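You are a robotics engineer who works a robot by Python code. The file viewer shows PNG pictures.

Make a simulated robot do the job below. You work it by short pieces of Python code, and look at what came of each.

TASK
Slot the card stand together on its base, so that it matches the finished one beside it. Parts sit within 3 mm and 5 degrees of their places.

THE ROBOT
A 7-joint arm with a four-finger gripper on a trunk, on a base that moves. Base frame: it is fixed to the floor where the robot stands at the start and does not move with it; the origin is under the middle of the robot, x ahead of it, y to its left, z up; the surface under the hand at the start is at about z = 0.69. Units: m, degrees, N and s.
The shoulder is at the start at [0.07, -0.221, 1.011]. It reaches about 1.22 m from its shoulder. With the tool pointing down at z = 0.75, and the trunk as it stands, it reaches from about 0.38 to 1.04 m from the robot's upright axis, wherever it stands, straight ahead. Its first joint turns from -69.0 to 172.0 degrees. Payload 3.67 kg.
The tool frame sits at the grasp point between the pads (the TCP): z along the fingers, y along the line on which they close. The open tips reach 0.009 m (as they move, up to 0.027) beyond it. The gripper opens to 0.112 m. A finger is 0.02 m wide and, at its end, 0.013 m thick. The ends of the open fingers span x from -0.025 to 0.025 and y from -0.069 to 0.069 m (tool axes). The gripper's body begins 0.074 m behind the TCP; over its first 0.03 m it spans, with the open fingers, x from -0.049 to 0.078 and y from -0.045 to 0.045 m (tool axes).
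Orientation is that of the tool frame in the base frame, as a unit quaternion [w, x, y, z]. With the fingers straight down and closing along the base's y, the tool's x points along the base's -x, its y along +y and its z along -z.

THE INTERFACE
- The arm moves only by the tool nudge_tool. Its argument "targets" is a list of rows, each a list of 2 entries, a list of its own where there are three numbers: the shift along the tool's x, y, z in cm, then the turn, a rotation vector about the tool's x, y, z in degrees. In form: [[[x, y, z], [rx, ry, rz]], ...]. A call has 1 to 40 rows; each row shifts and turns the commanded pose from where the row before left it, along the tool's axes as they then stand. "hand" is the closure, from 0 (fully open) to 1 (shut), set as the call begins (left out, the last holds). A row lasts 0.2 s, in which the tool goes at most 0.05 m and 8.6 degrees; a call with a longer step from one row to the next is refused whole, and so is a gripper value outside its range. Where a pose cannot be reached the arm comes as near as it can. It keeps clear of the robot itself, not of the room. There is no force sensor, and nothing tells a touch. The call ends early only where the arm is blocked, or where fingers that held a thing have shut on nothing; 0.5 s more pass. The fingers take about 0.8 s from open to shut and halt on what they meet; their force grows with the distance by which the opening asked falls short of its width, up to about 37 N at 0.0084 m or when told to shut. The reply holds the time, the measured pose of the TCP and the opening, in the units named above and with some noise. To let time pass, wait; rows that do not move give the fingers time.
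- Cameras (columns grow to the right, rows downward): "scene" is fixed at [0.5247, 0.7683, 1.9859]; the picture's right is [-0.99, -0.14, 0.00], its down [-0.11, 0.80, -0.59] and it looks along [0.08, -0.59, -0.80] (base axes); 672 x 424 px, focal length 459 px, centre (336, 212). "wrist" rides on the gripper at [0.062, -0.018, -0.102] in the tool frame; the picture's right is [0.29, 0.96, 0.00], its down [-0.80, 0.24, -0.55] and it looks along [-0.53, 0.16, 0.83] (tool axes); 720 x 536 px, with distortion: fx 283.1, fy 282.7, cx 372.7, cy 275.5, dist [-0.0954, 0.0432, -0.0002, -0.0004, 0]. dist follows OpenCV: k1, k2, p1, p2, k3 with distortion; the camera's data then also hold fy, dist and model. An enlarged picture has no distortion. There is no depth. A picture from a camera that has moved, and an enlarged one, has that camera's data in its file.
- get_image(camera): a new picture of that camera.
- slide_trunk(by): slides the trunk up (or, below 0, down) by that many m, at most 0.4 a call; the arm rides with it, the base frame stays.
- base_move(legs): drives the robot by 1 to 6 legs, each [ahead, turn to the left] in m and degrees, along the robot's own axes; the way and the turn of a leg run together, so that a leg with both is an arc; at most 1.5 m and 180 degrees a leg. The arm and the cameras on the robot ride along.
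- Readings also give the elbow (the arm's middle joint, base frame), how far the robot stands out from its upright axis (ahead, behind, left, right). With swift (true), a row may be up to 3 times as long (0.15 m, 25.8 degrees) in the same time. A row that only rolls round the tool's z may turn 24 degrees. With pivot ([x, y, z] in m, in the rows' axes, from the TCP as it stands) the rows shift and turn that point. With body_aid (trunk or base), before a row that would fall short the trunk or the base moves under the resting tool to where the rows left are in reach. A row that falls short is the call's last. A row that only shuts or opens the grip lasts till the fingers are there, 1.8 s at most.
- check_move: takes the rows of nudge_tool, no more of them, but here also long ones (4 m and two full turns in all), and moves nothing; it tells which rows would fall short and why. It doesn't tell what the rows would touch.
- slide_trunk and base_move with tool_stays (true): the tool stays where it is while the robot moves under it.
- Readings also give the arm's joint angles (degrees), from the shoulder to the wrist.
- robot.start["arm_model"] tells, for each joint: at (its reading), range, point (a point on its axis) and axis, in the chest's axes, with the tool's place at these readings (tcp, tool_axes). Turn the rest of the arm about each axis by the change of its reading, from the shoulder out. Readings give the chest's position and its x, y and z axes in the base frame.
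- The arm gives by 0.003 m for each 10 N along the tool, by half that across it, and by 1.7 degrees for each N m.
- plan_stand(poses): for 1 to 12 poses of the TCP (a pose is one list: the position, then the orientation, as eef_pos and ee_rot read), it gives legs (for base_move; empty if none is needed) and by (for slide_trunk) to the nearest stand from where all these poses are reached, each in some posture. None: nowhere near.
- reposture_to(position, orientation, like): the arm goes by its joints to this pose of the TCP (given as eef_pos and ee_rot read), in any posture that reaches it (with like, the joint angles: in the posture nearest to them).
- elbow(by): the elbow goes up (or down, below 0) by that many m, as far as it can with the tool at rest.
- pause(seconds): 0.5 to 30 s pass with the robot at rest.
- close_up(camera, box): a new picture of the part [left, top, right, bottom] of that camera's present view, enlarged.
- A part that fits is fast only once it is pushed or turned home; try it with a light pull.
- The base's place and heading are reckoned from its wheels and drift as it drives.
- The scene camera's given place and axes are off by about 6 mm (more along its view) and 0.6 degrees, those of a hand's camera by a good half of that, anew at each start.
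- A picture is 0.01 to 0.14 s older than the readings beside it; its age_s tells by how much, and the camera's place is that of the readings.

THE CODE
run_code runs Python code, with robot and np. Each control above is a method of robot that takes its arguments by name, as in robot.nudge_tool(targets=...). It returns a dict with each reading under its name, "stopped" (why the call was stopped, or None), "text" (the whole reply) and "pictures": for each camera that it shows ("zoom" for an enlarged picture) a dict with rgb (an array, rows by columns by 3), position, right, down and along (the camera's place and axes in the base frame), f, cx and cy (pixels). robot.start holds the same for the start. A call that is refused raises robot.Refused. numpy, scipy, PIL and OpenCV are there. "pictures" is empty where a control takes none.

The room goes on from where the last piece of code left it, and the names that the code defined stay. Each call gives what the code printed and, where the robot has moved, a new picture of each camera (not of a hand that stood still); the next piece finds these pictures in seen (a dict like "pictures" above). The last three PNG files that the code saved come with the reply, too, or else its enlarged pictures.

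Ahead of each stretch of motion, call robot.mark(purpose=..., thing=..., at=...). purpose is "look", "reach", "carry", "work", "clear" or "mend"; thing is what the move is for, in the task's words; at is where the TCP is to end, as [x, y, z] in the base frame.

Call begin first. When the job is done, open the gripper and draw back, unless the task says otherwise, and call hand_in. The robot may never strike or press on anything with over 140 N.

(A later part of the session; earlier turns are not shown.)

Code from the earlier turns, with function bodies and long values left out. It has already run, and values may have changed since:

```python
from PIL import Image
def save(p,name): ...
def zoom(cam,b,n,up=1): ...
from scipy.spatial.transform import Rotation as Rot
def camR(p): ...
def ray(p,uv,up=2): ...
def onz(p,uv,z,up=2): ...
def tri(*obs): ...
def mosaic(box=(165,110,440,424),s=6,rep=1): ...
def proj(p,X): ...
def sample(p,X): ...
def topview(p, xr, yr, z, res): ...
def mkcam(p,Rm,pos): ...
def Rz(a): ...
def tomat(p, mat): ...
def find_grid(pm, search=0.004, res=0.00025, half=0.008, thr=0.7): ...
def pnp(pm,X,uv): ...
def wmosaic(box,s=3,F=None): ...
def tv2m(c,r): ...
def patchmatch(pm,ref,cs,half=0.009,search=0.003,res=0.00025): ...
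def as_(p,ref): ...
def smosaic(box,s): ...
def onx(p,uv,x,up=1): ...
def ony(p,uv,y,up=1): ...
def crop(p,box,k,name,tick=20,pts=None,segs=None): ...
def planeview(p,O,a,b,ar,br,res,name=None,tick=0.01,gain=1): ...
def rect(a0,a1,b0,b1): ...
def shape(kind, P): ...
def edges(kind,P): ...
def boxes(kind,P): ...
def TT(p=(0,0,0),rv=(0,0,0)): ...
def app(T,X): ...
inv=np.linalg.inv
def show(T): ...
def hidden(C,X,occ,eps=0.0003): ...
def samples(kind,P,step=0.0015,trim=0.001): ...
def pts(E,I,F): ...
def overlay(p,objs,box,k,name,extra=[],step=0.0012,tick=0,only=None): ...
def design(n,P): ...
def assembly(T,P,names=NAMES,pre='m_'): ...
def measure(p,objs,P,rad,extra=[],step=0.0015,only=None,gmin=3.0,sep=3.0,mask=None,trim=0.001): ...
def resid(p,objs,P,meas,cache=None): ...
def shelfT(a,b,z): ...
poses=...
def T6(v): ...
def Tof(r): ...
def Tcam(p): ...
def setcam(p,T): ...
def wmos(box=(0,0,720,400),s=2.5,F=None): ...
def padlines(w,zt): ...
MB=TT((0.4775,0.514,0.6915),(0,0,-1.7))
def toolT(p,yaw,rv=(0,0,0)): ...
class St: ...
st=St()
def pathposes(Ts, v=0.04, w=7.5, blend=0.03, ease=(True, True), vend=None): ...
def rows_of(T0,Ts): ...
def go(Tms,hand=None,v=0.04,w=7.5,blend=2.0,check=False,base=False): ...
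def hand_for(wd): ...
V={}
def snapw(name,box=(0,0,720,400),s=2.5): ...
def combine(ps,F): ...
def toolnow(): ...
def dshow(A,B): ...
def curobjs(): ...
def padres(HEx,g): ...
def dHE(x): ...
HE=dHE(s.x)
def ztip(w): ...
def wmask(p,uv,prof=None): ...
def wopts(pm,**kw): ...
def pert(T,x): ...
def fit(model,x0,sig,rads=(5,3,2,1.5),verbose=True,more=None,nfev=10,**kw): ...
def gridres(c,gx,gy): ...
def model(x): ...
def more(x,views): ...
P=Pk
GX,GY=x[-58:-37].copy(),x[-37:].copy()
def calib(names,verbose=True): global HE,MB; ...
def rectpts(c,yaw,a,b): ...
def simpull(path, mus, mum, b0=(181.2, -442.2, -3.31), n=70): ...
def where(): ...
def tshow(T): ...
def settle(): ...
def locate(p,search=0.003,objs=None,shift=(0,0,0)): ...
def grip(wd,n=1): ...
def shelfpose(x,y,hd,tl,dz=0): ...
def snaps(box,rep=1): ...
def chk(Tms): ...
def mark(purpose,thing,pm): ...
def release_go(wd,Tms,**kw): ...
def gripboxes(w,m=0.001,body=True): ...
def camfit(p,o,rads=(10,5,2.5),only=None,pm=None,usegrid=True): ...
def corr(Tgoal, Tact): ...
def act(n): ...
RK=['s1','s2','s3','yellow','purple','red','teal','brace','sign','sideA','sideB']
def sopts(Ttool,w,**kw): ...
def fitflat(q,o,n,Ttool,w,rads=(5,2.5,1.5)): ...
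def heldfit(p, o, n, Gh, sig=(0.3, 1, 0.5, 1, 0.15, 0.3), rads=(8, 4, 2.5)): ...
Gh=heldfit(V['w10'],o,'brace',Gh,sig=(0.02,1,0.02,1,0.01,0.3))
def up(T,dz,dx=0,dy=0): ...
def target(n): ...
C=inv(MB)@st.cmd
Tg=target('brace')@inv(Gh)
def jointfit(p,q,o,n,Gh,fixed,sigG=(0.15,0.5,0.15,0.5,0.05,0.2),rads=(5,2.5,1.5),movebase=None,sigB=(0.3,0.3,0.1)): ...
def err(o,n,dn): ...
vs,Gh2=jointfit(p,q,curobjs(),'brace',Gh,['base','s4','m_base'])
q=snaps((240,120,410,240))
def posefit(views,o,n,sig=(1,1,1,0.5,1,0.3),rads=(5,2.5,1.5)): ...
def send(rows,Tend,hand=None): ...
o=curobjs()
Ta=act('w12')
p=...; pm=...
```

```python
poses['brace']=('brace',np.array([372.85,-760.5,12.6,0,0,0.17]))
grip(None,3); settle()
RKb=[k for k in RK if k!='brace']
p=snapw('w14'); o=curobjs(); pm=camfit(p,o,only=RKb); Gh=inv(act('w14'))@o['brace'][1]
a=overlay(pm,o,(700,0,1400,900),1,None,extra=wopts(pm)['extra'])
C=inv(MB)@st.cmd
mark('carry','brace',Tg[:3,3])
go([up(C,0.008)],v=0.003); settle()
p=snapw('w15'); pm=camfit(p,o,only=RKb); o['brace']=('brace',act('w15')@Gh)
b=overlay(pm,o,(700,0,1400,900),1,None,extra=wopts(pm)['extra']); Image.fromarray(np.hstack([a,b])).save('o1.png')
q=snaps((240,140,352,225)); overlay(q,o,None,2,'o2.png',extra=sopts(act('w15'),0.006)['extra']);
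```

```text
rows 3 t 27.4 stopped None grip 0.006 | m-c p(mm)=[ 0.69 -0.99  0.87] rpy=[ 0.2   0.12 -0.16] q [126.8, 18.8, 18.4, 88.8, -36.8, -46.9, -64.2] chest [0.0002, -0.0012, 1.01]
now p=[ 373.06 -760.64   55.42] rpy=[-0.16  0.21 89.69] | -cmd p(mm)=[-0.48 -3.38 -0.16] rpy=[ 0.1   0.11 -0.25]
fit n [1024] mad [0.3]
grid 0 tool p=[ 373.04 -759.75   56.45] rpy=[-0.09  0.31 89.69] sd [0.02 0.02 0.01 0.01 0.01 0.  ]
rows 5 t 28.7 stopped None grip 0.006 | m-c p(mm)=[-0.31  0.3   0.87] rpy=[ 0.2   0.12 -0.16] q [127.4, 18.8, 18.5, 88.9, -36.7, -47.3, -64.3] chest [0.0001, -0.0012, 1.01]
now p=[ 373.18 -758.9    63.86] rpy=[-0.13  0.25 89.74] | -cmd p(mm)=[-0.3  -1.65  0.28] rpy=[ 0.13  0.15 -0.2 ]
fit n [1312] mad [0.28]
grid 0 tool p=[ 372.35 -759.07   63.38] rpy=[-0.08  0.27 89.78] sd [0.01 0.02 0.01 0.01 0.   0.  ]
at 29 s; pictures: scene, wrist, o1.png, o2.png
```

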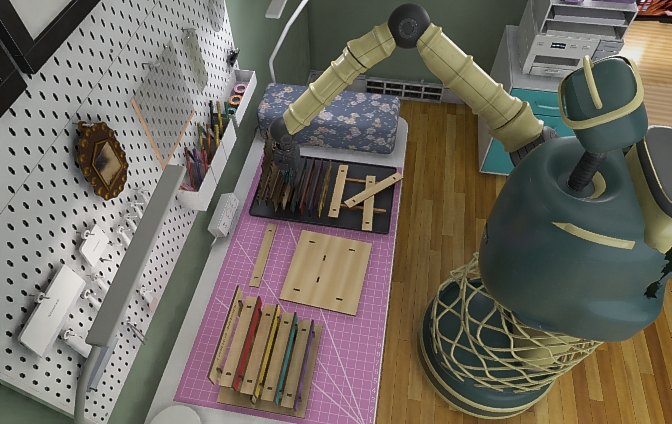

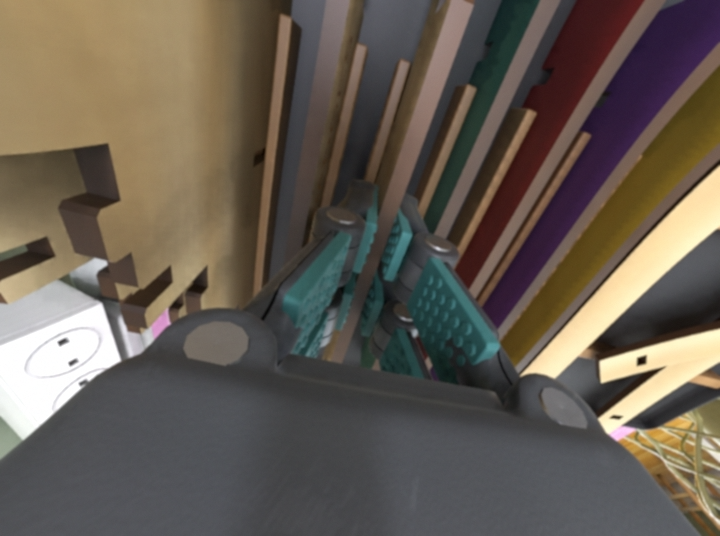

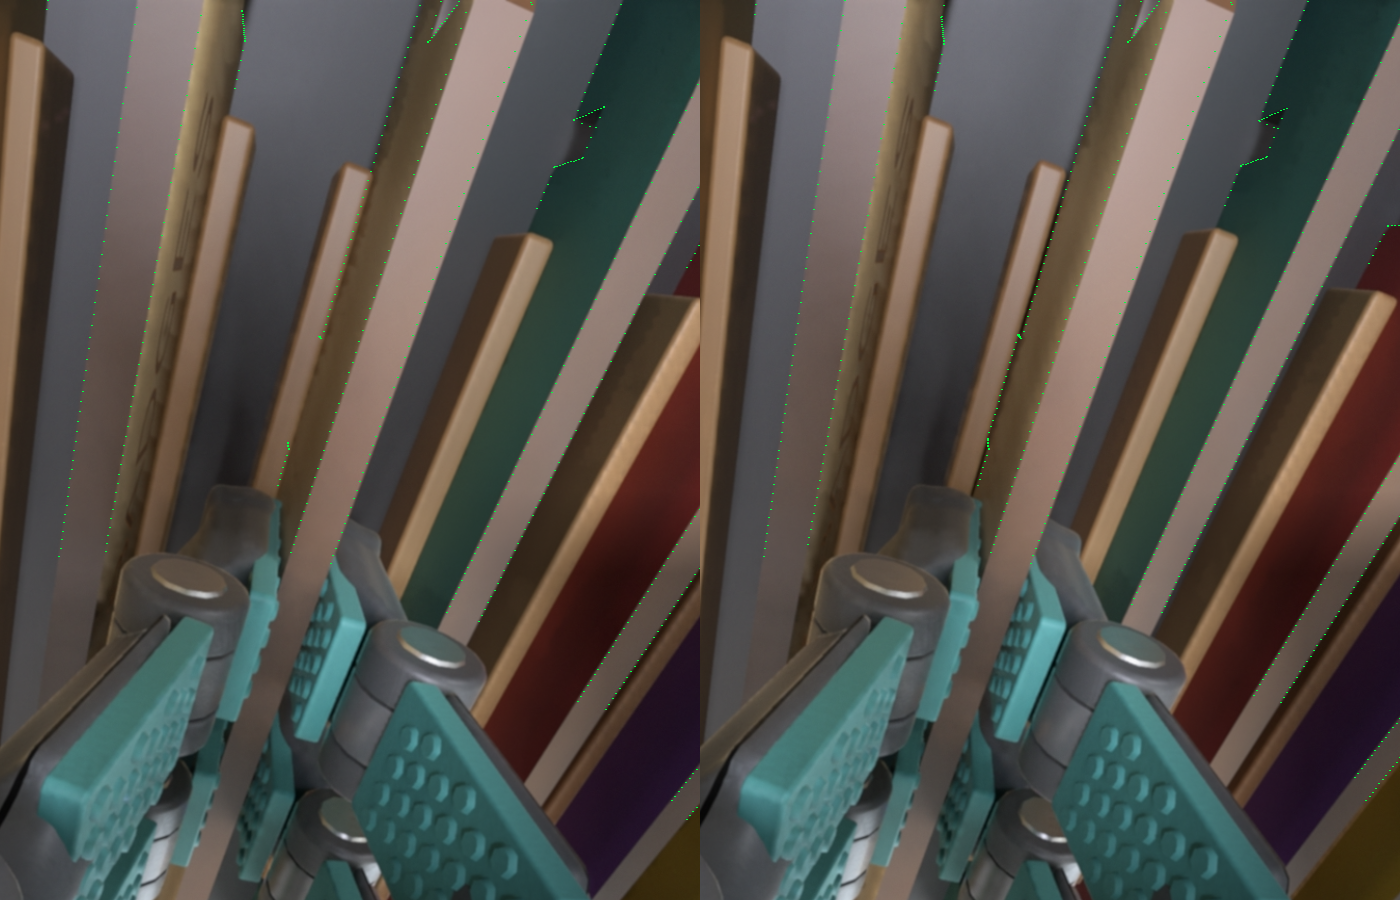

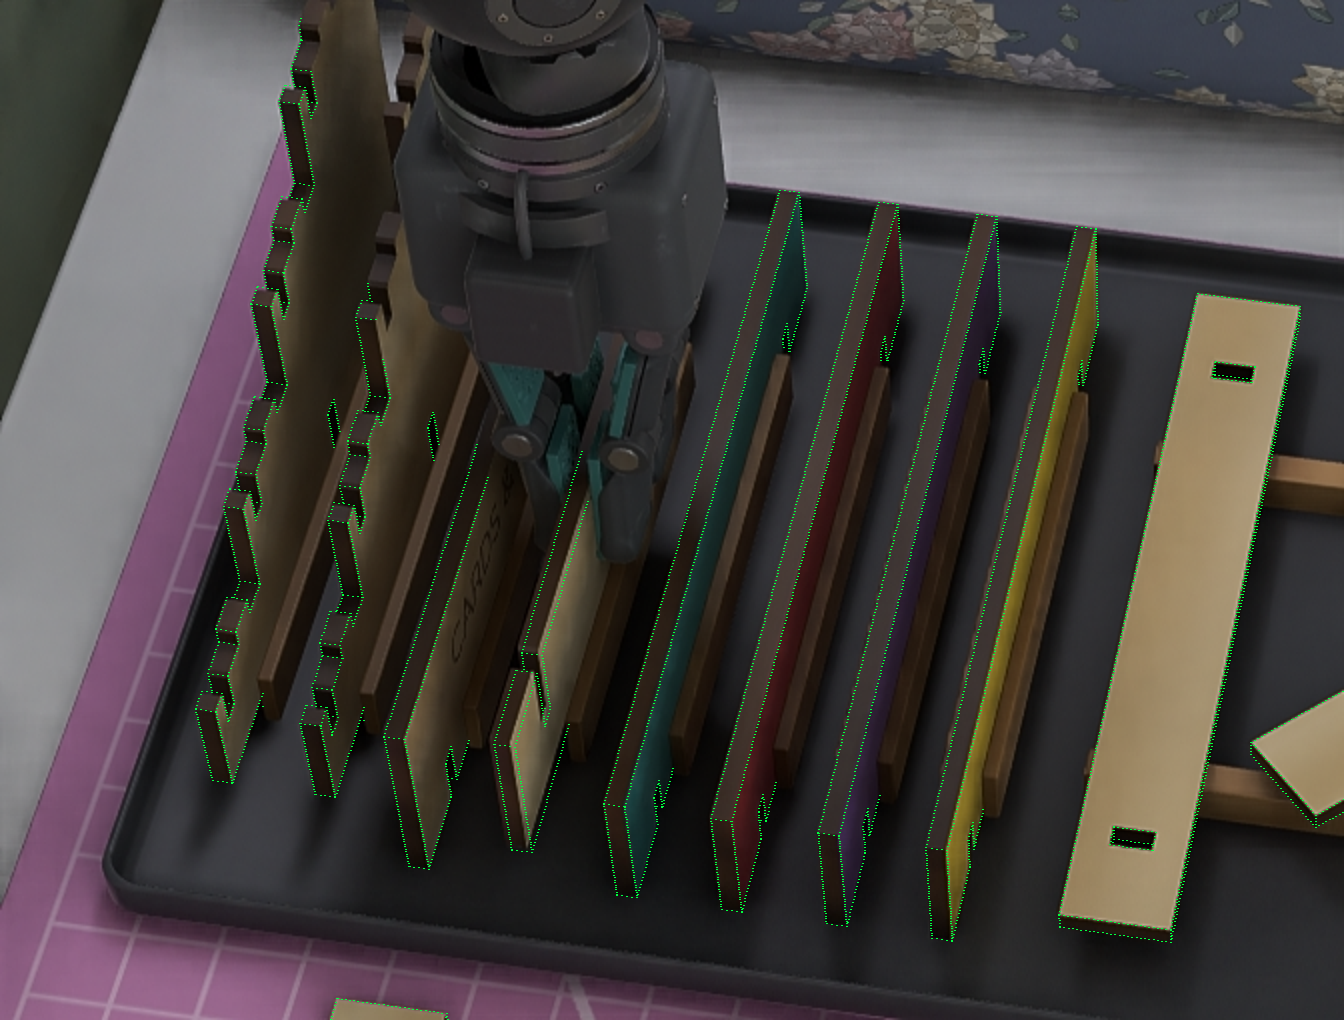

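```python
go([up(C,0.04,0.0005)],v=0.006); settle()
p=snapw('w16'); o=curobjs(); o['brace']=('brace',inv(MB)@p['tool']@Gh); pm=camfit(p,o,only=RKb); 
Gh2=heldfit(p,o,'brace',Gh,sig=(0.02,1,0.02,1,0.01,0.5)); print(show(Gh2)); o['brace']=('brace',act('w16')@Gh2)
b=overlay(pm,o,(700,0,1400,900),1,None,extra=wopts(pm)['extra']); Image.fromarray(np.hstack([a,b])).save('o1.png')
q=snaps((240,140,352,225)); overlay(q,o,None,2,'o2.png',extra=sopts(act('w16'),0.006)['extra']);
```

```text
rows 8 t 30.6 stopped None grip 0.006 | m-c p(mm)=[-1.32 -2.    1.07] rpy=[ 0.2   0.12 -0.16] q [129.7, 19.1, 18.8, 89.0, -35.9, -49.7, -64.8] chest [0.0002, -0.0012, 1.01]
now p=[ 373.77 -758.65   95.77] rpy=[-0.11  0.19 89.73] | -cmd p(mm)=[-0.2  -1.4   0.19] rpy=[ 0.15  0.09 -0.21]
fit n [1896] mad [0.24]
grid 0 tool p=[ 373.11 -758.69   95.9 ] rpy=[-0.09  0.28 89.7 ] sd [0.02 0.01 0.01 0.01 0.   0.  ]
fit n [124] mad [0.22]
held d [ 0.   -0.32 -0.    0.41  0.    0.38] sd [0.02 0.04 0.02 0.03 0.01 0.04]
p(mm)=[ 0.69 -0.37 43.84] rpy=[-179.92    0.72  -90.1 ]
at 31 s; pictures: scene, wrist, o1.png, o2.png
```

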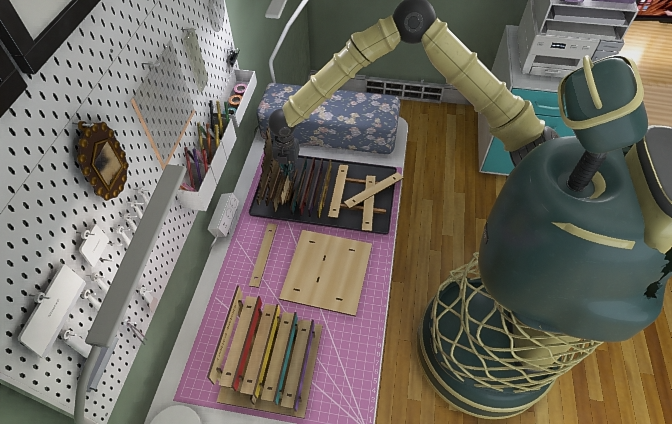

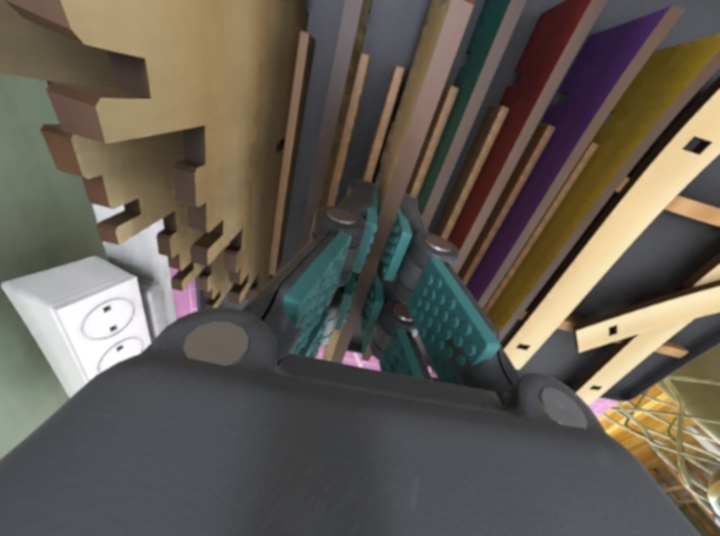

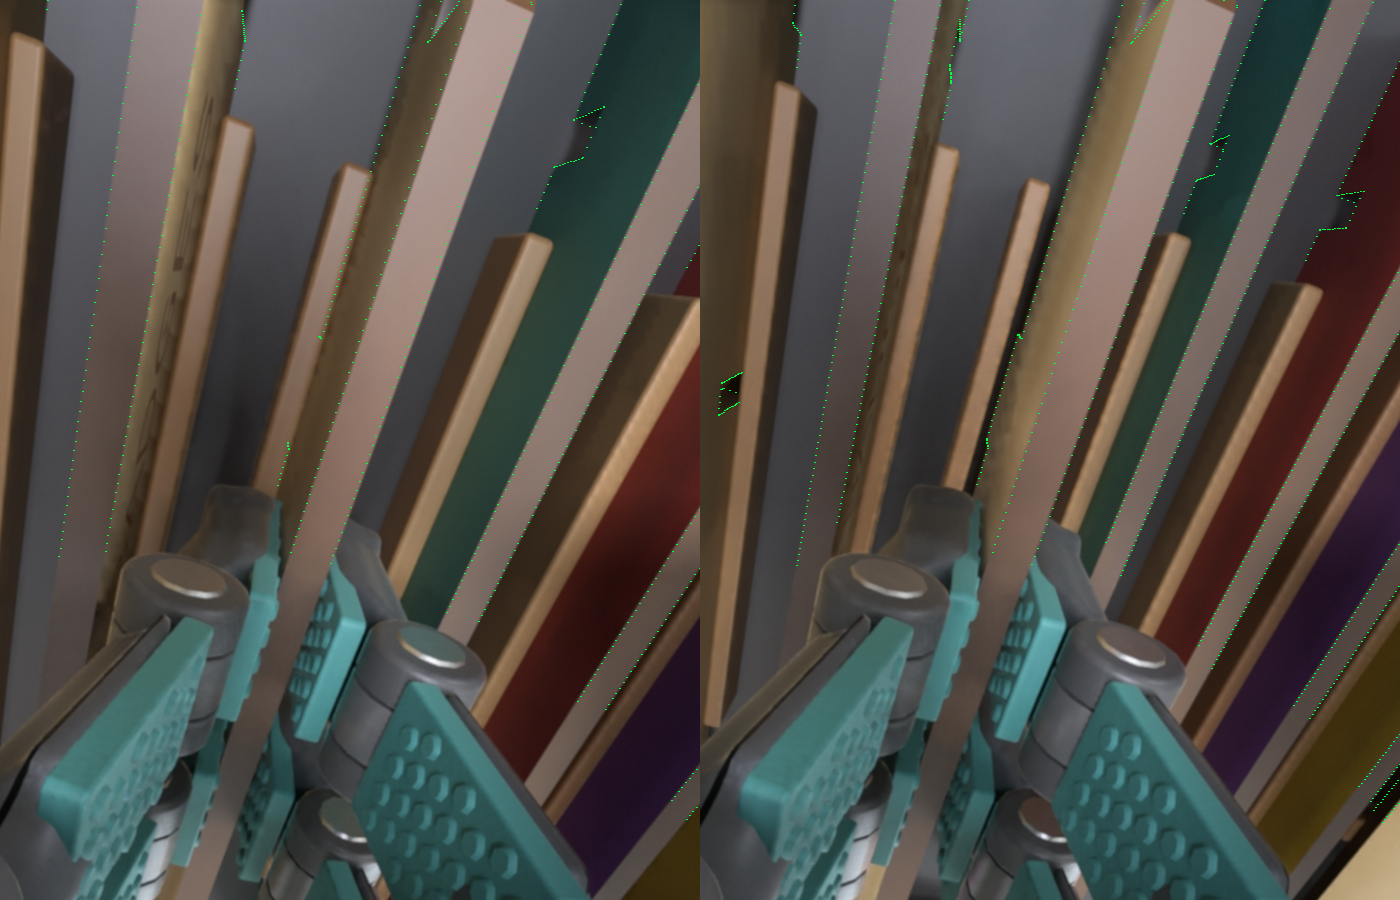

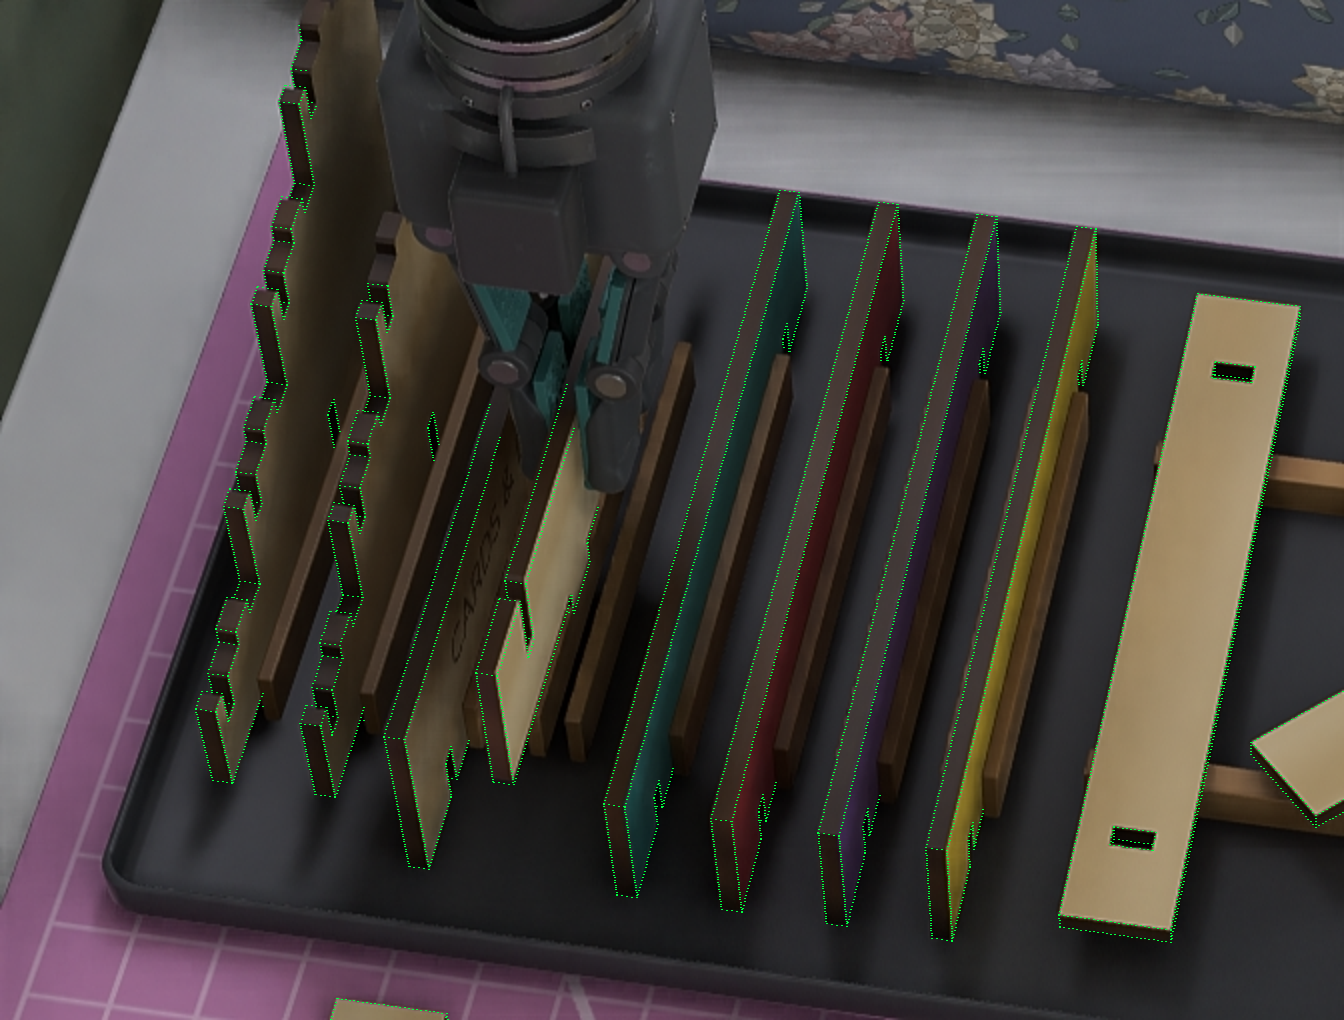

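```python
Gh=Gh2; Tg=target('brace')@inv(Gh); C=inv(MB)@st.cmd
go([up(C,0.03,0,0.02),up(Tg,0.075,0.02,-0.04),up(Tg,0.04),up(Tg,0.021)],v=[0.015,0.035,0.02,0.008],blend=2.5); settle()
p=snapw('w17'); q=snaps((262,200,385,325))
vs,Gh2=jointfit(p,q,curobjs(),'brace',Gh,['base','s4','m_base']); err(vs[0][1],'brace','brace'); print(show(Gh2))
overlay(vs[0][0],vs[0][1],None,0.9,'o1.png',extra=vs[0][2]['extra']); overlay(q,vs[0][1],(100,100,500,600),2.6,'o2.png',extra=vs[1][2]['extra']);
```

```text
rows 19 t 34.9 stopped None grip 0.006 | m-c p(mm)=[-0.37 -0.    0.7 ] rpy=[0.24 0.06 0.16] q [135.3, -5.7, 29.1, 104.3, -26.8, -37.0, -37.0] chest [-0.0002, 0.0008, 1.0124]
now p=[ 201.54 -444.65   73.92] rpy=[ 0.18  0.79 85.97] | -cmd p(mm)=[-0.27 -0.82  0.08] rpy=[ 0.21  0.06 -0.08]
fit n [600] mad [0.11]
grid 45 tool p=[ 201.92 -445.01   74.29] rpy=[ 0.25  0.94 86.04] sd [0.04 0.04 0.02 0.01 0.01 0.  ]
fit n [722, 1003] mad [0.1, 0.07]
cam [ 0.04  0.03  0.    0.    0.01 -0.  ] held [ 0.46 -0.09 -0.34 -0.13 -0.04  0.1 ] sd [0.08 0.02 0.11 0.03 0.05 0.02] base [ 0.01  0.02 -0.01]
ERR brace p(mm)=[ 0.14 -1.42 21.78] rpy=[ 0.31  0.37 -0.1 ]
p(mm)=[ 1.15 -0.47 43.5 ] rpy=[-179.88    0.59  -90.  ]
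at 35 s; pictures: scene, wrist, o1.png, o2.png
```

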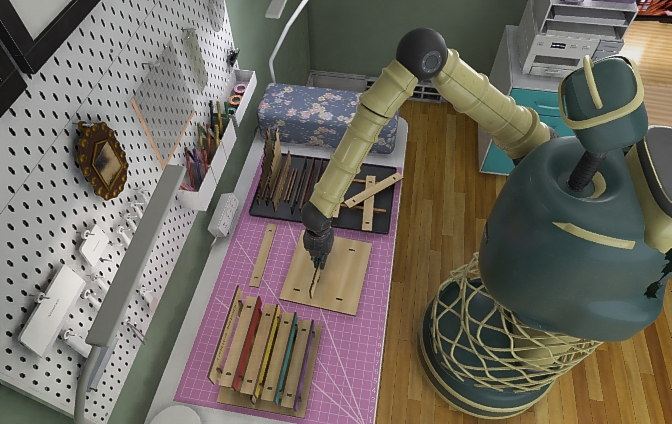

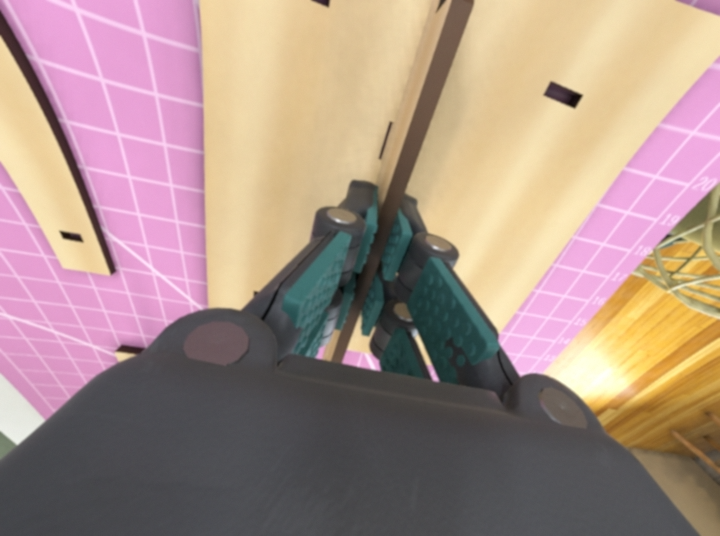

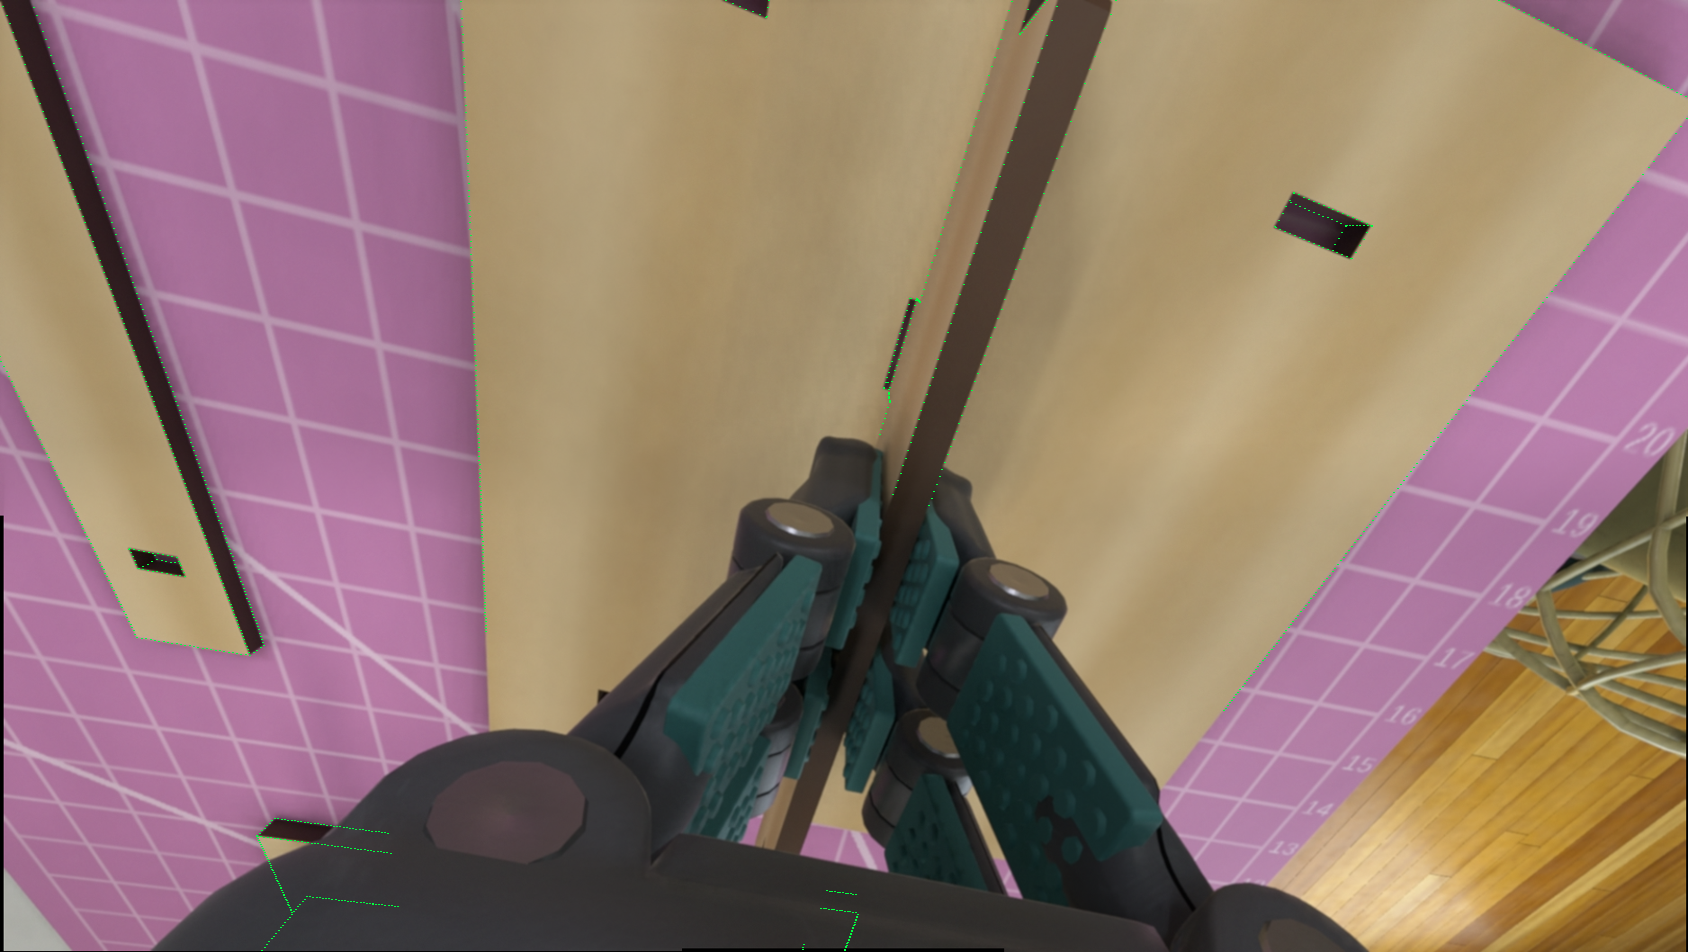

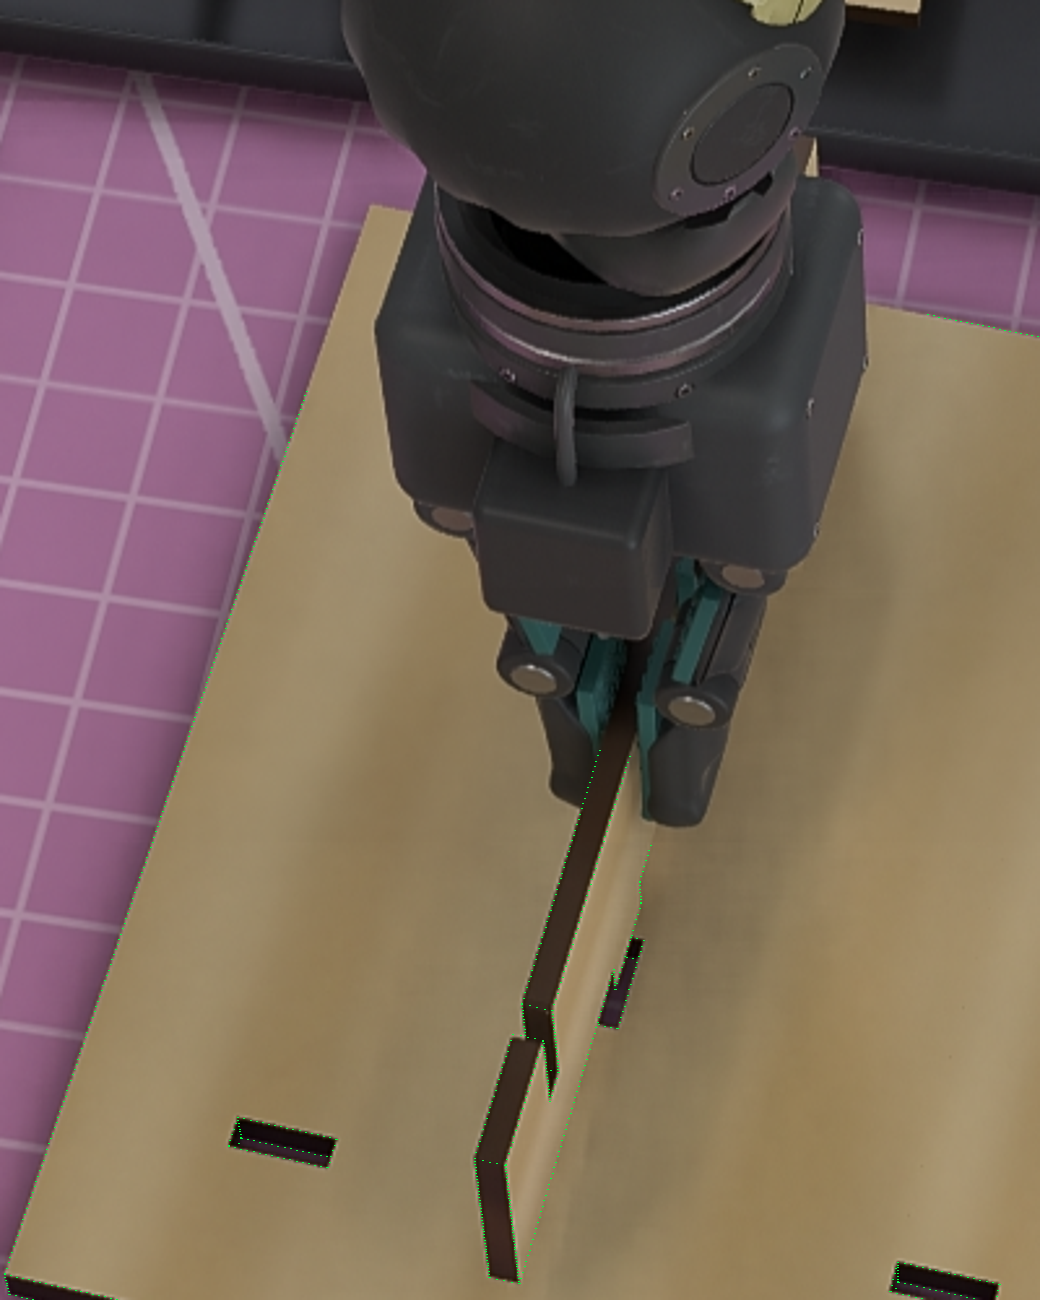

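```python
class H: pass
H.n='brace'; H.dn='brace'; H.G=Gh2; H.fixed=['base','s4']; H.last='w17'; H.box=(262,200,385,325); H.placed=['base']; cnt=[20]
def meas(sigG=(0.1,0.2,0.1,0.2,0.05,0.1),sigB=(0.3,0.3,0.1),rads=(4,2.5,1.5),upd=True):
    cnt[0]+=1; nm='w%d'%cnt[0]; p=snapw(nm); q=snaps(H.box); H.q=q; H.last=nm
    return refit(sigG,sigB,rads,upd)
def refit(sigG=(0.1,0.2,0.1,0.2,0.05,0.1),sigB=(0.3,0.3,0.1),rads=(4,2.5,1.5),upd=True):
    p=V[H.last]; q=H.q
    vs,G2=jointfit(p,q,curobjs(),H.n,H.G,H.fixed,sigG=sigG,rads=rads,movebase=H.placed,sigB=sigB); H.vs=vs
    H.E=err(vs[0][1],H.n,H.dn); print('act-cmd',dshow(act(H.last),inv(MB)@st.cmd))
    if upd:
        H.G=G2
        for k in H.placed: setpose(k,vs[0][1][k][1])
    return H.E
def setpose(k,T):
    R=T[:3,:3]; tilt=Rot.align_vectors([R[:,2]],[[0,0,1]])[0]; Rz_=tilt.as_matrix().T@R
    poses[k]=(poses[k][0],np.r_[T[:3,3]*1000,tilt.as_rotvec(degrees=True)[:2],np.degrees(np.arctan2(Rz_[1,0],Rz_[0,0]))])
def pics(wb=(600,0,1400,800),sb=None,k=1.6):
    vs=H.vs; overlay(vs[0][0],vs[0][1],wb,1.2 if wb else 0.85,'o1.png',extra=vs[0][2]['extra']); overlay(H.q,vs[0][1],sb,k,'o2.png',extra=vs[1][2]['extra'])
def step(z,v=0.004,rot=True,off=(0,0),gain=1.0,blend=2.0):
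    Tg=target(H.dn)@TT((off[0]/1000,off[1]/1000,z/1000))@inv(H.G); Ta=act(H.last); C=inv(MB)@st.cmd
    if rot: T=corr(Tg,Ta)
    else:
        d=(Tg@H.G)[:3,3]-(Ta@H.G)[:3,3]; d[:2]*=gain; T=TT(d)@C
    print('dcmd',dshow(T,C)); go([T],v=v,blend=blend); settle()
step(10.7); meas(); pics(sb=(100,100,500,600),k=2)
```

```text
dcmd p(mm)=[ -0.33   1.66 -11.08] rpy=[-0.33 -0.35  0.11]
rows 5 t 36.4 stopped None grip 0.006 | m-c p(mm)=[-0.1  -1.37  1.48] rpy=[ 0.07 -0.07 -0.03] q [134.8, -6.8, 28.5, 104.3, -27.2, -35.8, -36.4] chest [-0.0001, 0.0008, 1.0124]
now p=[ 200.88 -444.27   64.1 ] rpy=[-0.2   0.38 86.01] | -cmd p(mm)=[-0.64 -2.1   1.34] rpy=[ 0.16  0.   -0.15]
fit n [517] mad [0.13]
grid 41 tool p=[ 201.54 -443.8    63.16] rpy=[-0.2   0.45 86.07] sd [0.04 0.04 0.02 0.01 0.01 0.  ]
fit n [622, 968] mad [0.1, 0.07]
cam [ 0.1   0.04 -0.    0.    0.02 -0.  ] held [ 0.12  0.02 -0.1  -0.03 -0.   -0.01] sd [0.06 0.03 0.09 0.03 0.04 0.02] base [ 0.01  0.01 -0.02]
ERR brace p(mm)=[ 0.09 -0.65 10.76] rpy=[-0.1  -0.12 -0.04]
act-cmd p(mm)=[ 0.16 -1.61  0.4 ] rpy=[ 0.17  0.08 -0.09]
at 36 s; pictures: scene, wrist, o1.png, o2.png
```

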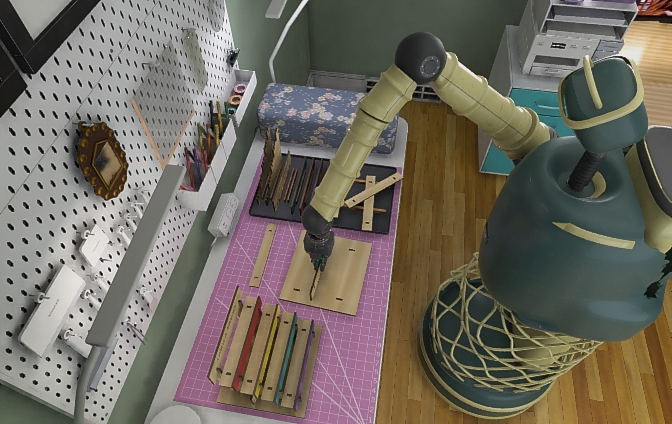

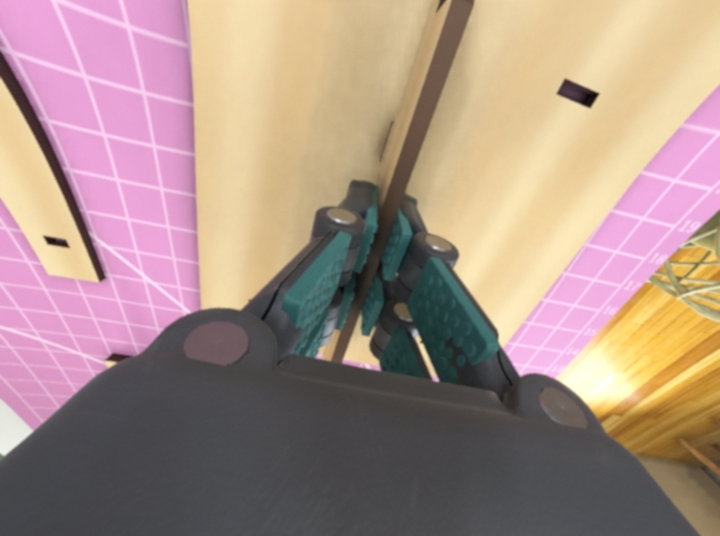

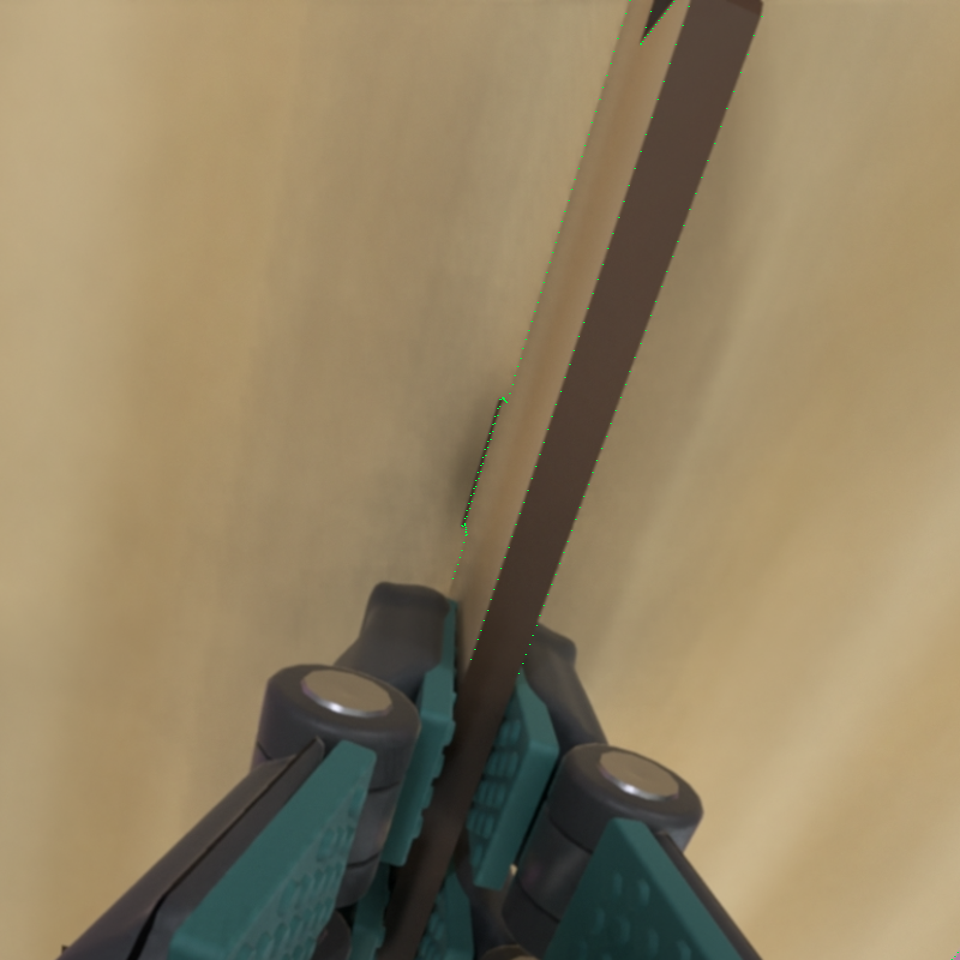

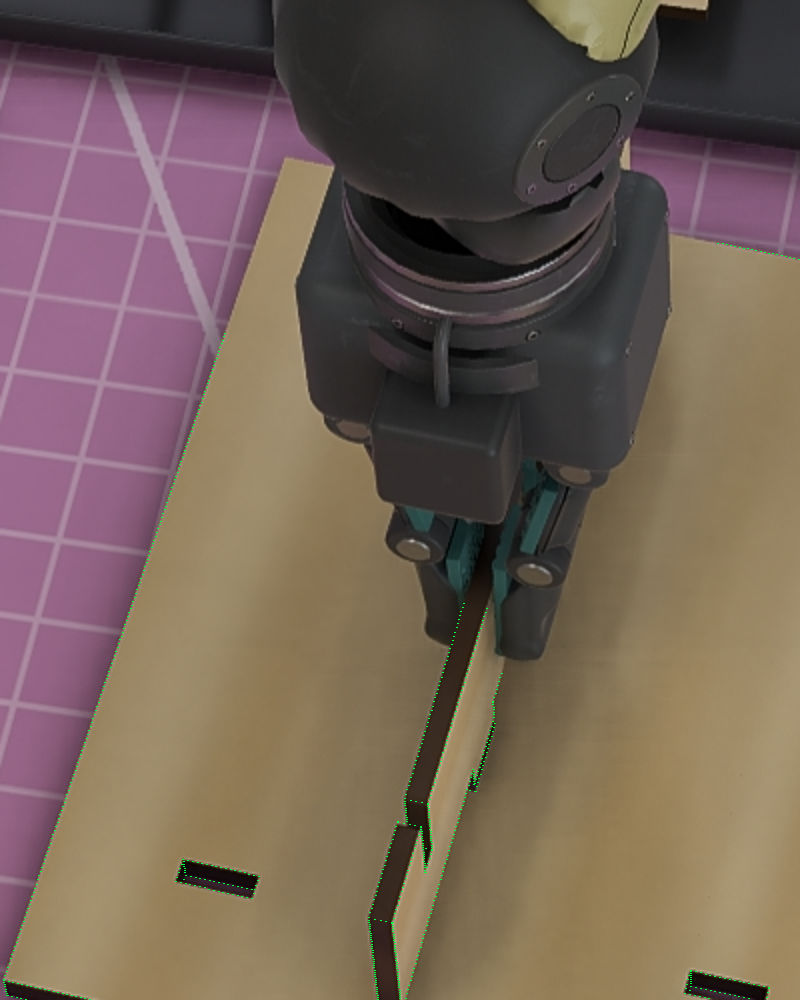

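```python
mark('work','brace',Tg[:3,3])
step(2.5,v=0.0025,rot=False); meas(sigG=(0.2,0.2,0.5,0.3,0.1,0.1)); pics(sb=(100,100,500,600),k=2)
```

```text
dcmd p(mm)=[-0.05  0.66 -8.26] rpy=[0. 0. 0.]
rows 6 t 38.0 stopped None grip 0.006 | m-c p(mm)=[-0.27 -0.32  0.84] rpy=[ 0.06 -0.23  0.05] q [134.3, -7.3, 28.2, 104.4, -27.3, -35.0, -36.1] chest [0.0, 0.0009, 1.0124]
now p=[ 201.21 -442.49   56.04] rpy=[-0.32  0.27 86.03] | -cmd p(mm)=[-0.23 -0.98  1.54] rpy=[ 0.04 -0.11 -0.12]
fit n [448] mad [0.16]
grid 34 tool p=[ 201.22 -443.2    55.18] rpy=[-0.12  0.48 86.12] sd [0.05 0.04 0.02 0.01 0.01 0.01]
fit n [549, 967] mad [0.11, 0.07]
cam [-0.52  0.19  0.13 -0.07 -0.07 -0.05] held [ 0.06  0.02 -0.2  -0.06  0.    0.  ] sd [0.07 0.03 0.17 0.05 0.07 0.02] base [-0.25  0.04 -0.03]
ERR brace p(mm)=[-0.41 -0.12  3.01] rpy=[-0.08 -0.11 -0.02]
act-cmd p(mm)=[-0.53 -1.62  0.72] rpy=[ 0.18  0.03 -0.09]
at 38 s; pictures: scene, wrist, o1.png, o2.png
```

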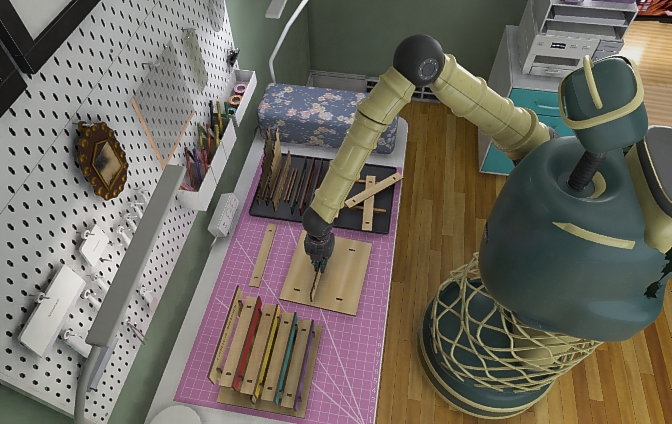

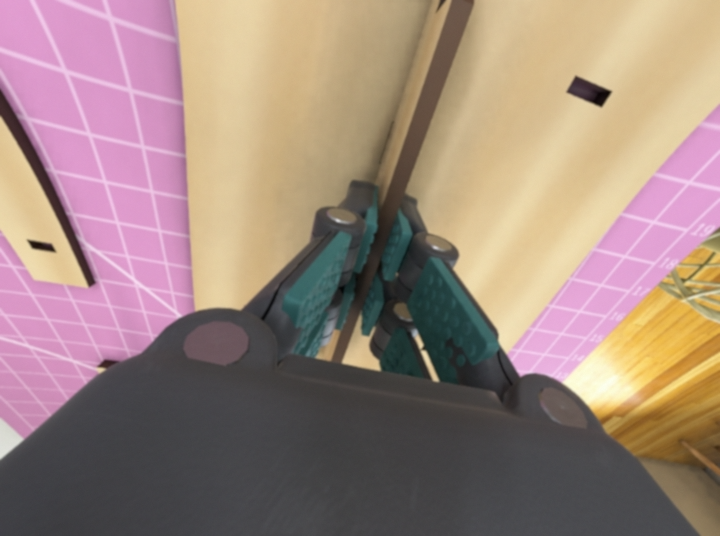

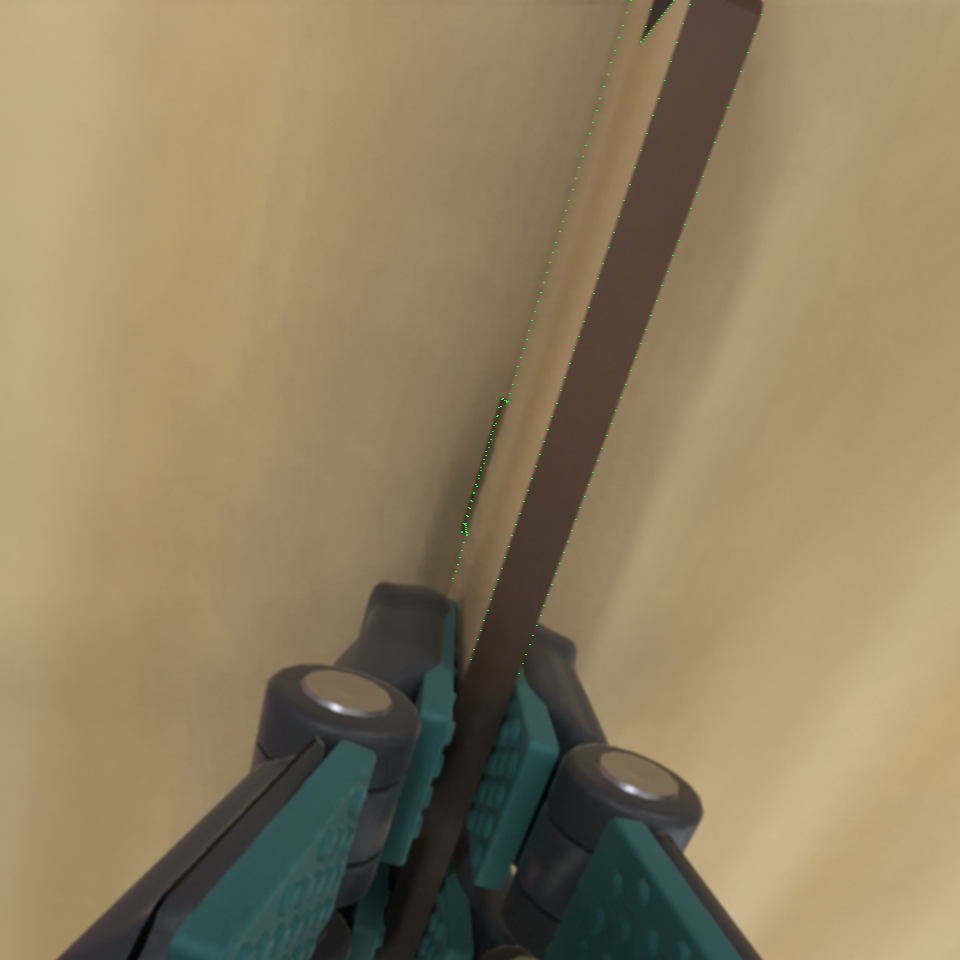

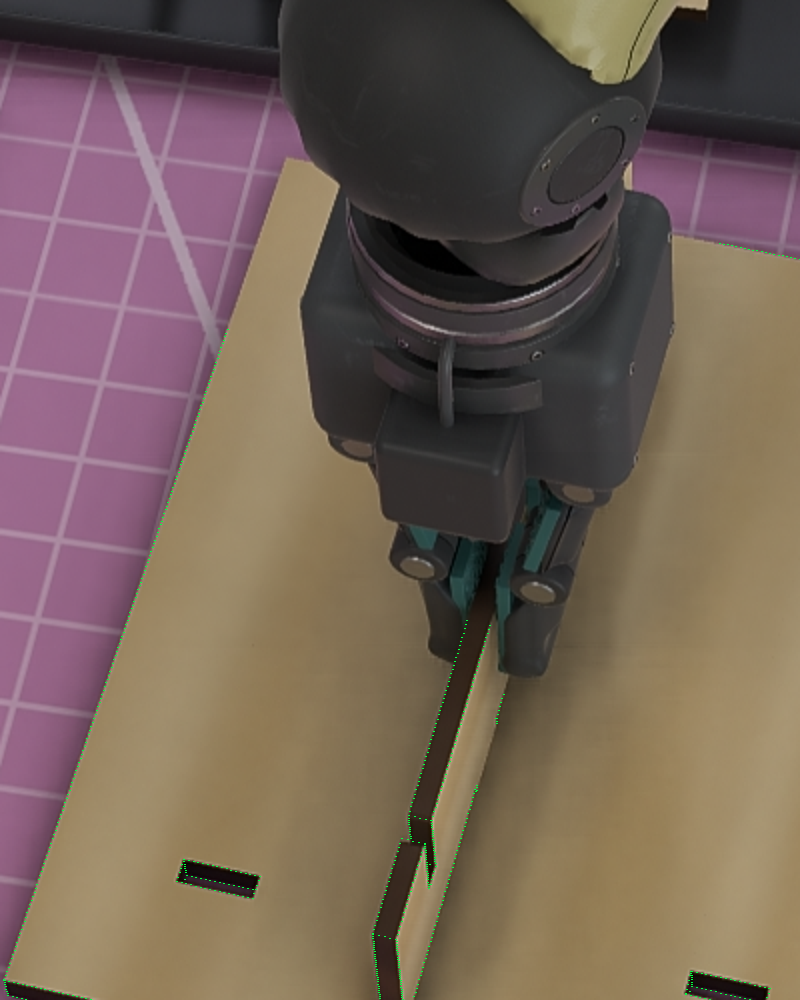

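```python
def push(dz,v=0.003,dx=0,dy=0):
    go([up(inv(MB)@st.cmd,dz/1000,dx/1000,dy/1000)],v=v); settle()
push(-10,dx=0.4); meas(sigG=(0.2,0.2,1.5,0.3,0.2,0.1),rads=(6,3,1.5)); print(show(H.G)); pics(sb=(100,100,500,600),k=2)
```

```text
rows 6 t 39.3 stopped None grip 0.006 | m-c p(mm)=[ 1.04 -0.91  8.24] rpy=[ 0.23 -0.07  0.05] q [133.8, -7.2, 28.1, 104.0, -27.4, -34.8, -36.3] chest [-0.0016, -0.0003, 1.0105]
now p=[ 201.73 -443.23   51.94] rpy=[-0.25  0.36 86.06] | -cmd p(mm)=[-0.13 -1.73  7.44] rpy=[ 0.12 -0.02 -0.09]
fit n [437] mad [0.17]
grid 34 tool p=[ 201.49 -443.51   52.07] rpy=[-0.2   0.28 85.99] sd [0.05 0.04 0.02 0.02 0.01 0.01]
fit n [518, 927] mad [0.09, 0.06]
cam [ 1.05 -0.08 -0.18  0.08  0.13  0.07] held [-0.06  0.01 -0.06 -0.12 -0.07 -0.  ] sd [0.1  0.06 0.2  0.08 0.1  0.02] base [ 0.52 -0.03  0.01]
ERR brace p(mm)=[ 0.42 -0.28 -0.15] rpy=[ 0.05  0.01 -0.04]
act-cmd p(mm)=[ 0.42 -1.97  7.5 ] rpy=[ 0.24  0.03 -0.09]
p(mm)=[ 1.27 -0.41 43.15] rpy=[-179.8     0.39  -90.02]
at 39 s; pictures: scene, wrist, o1.png, o2.png
```

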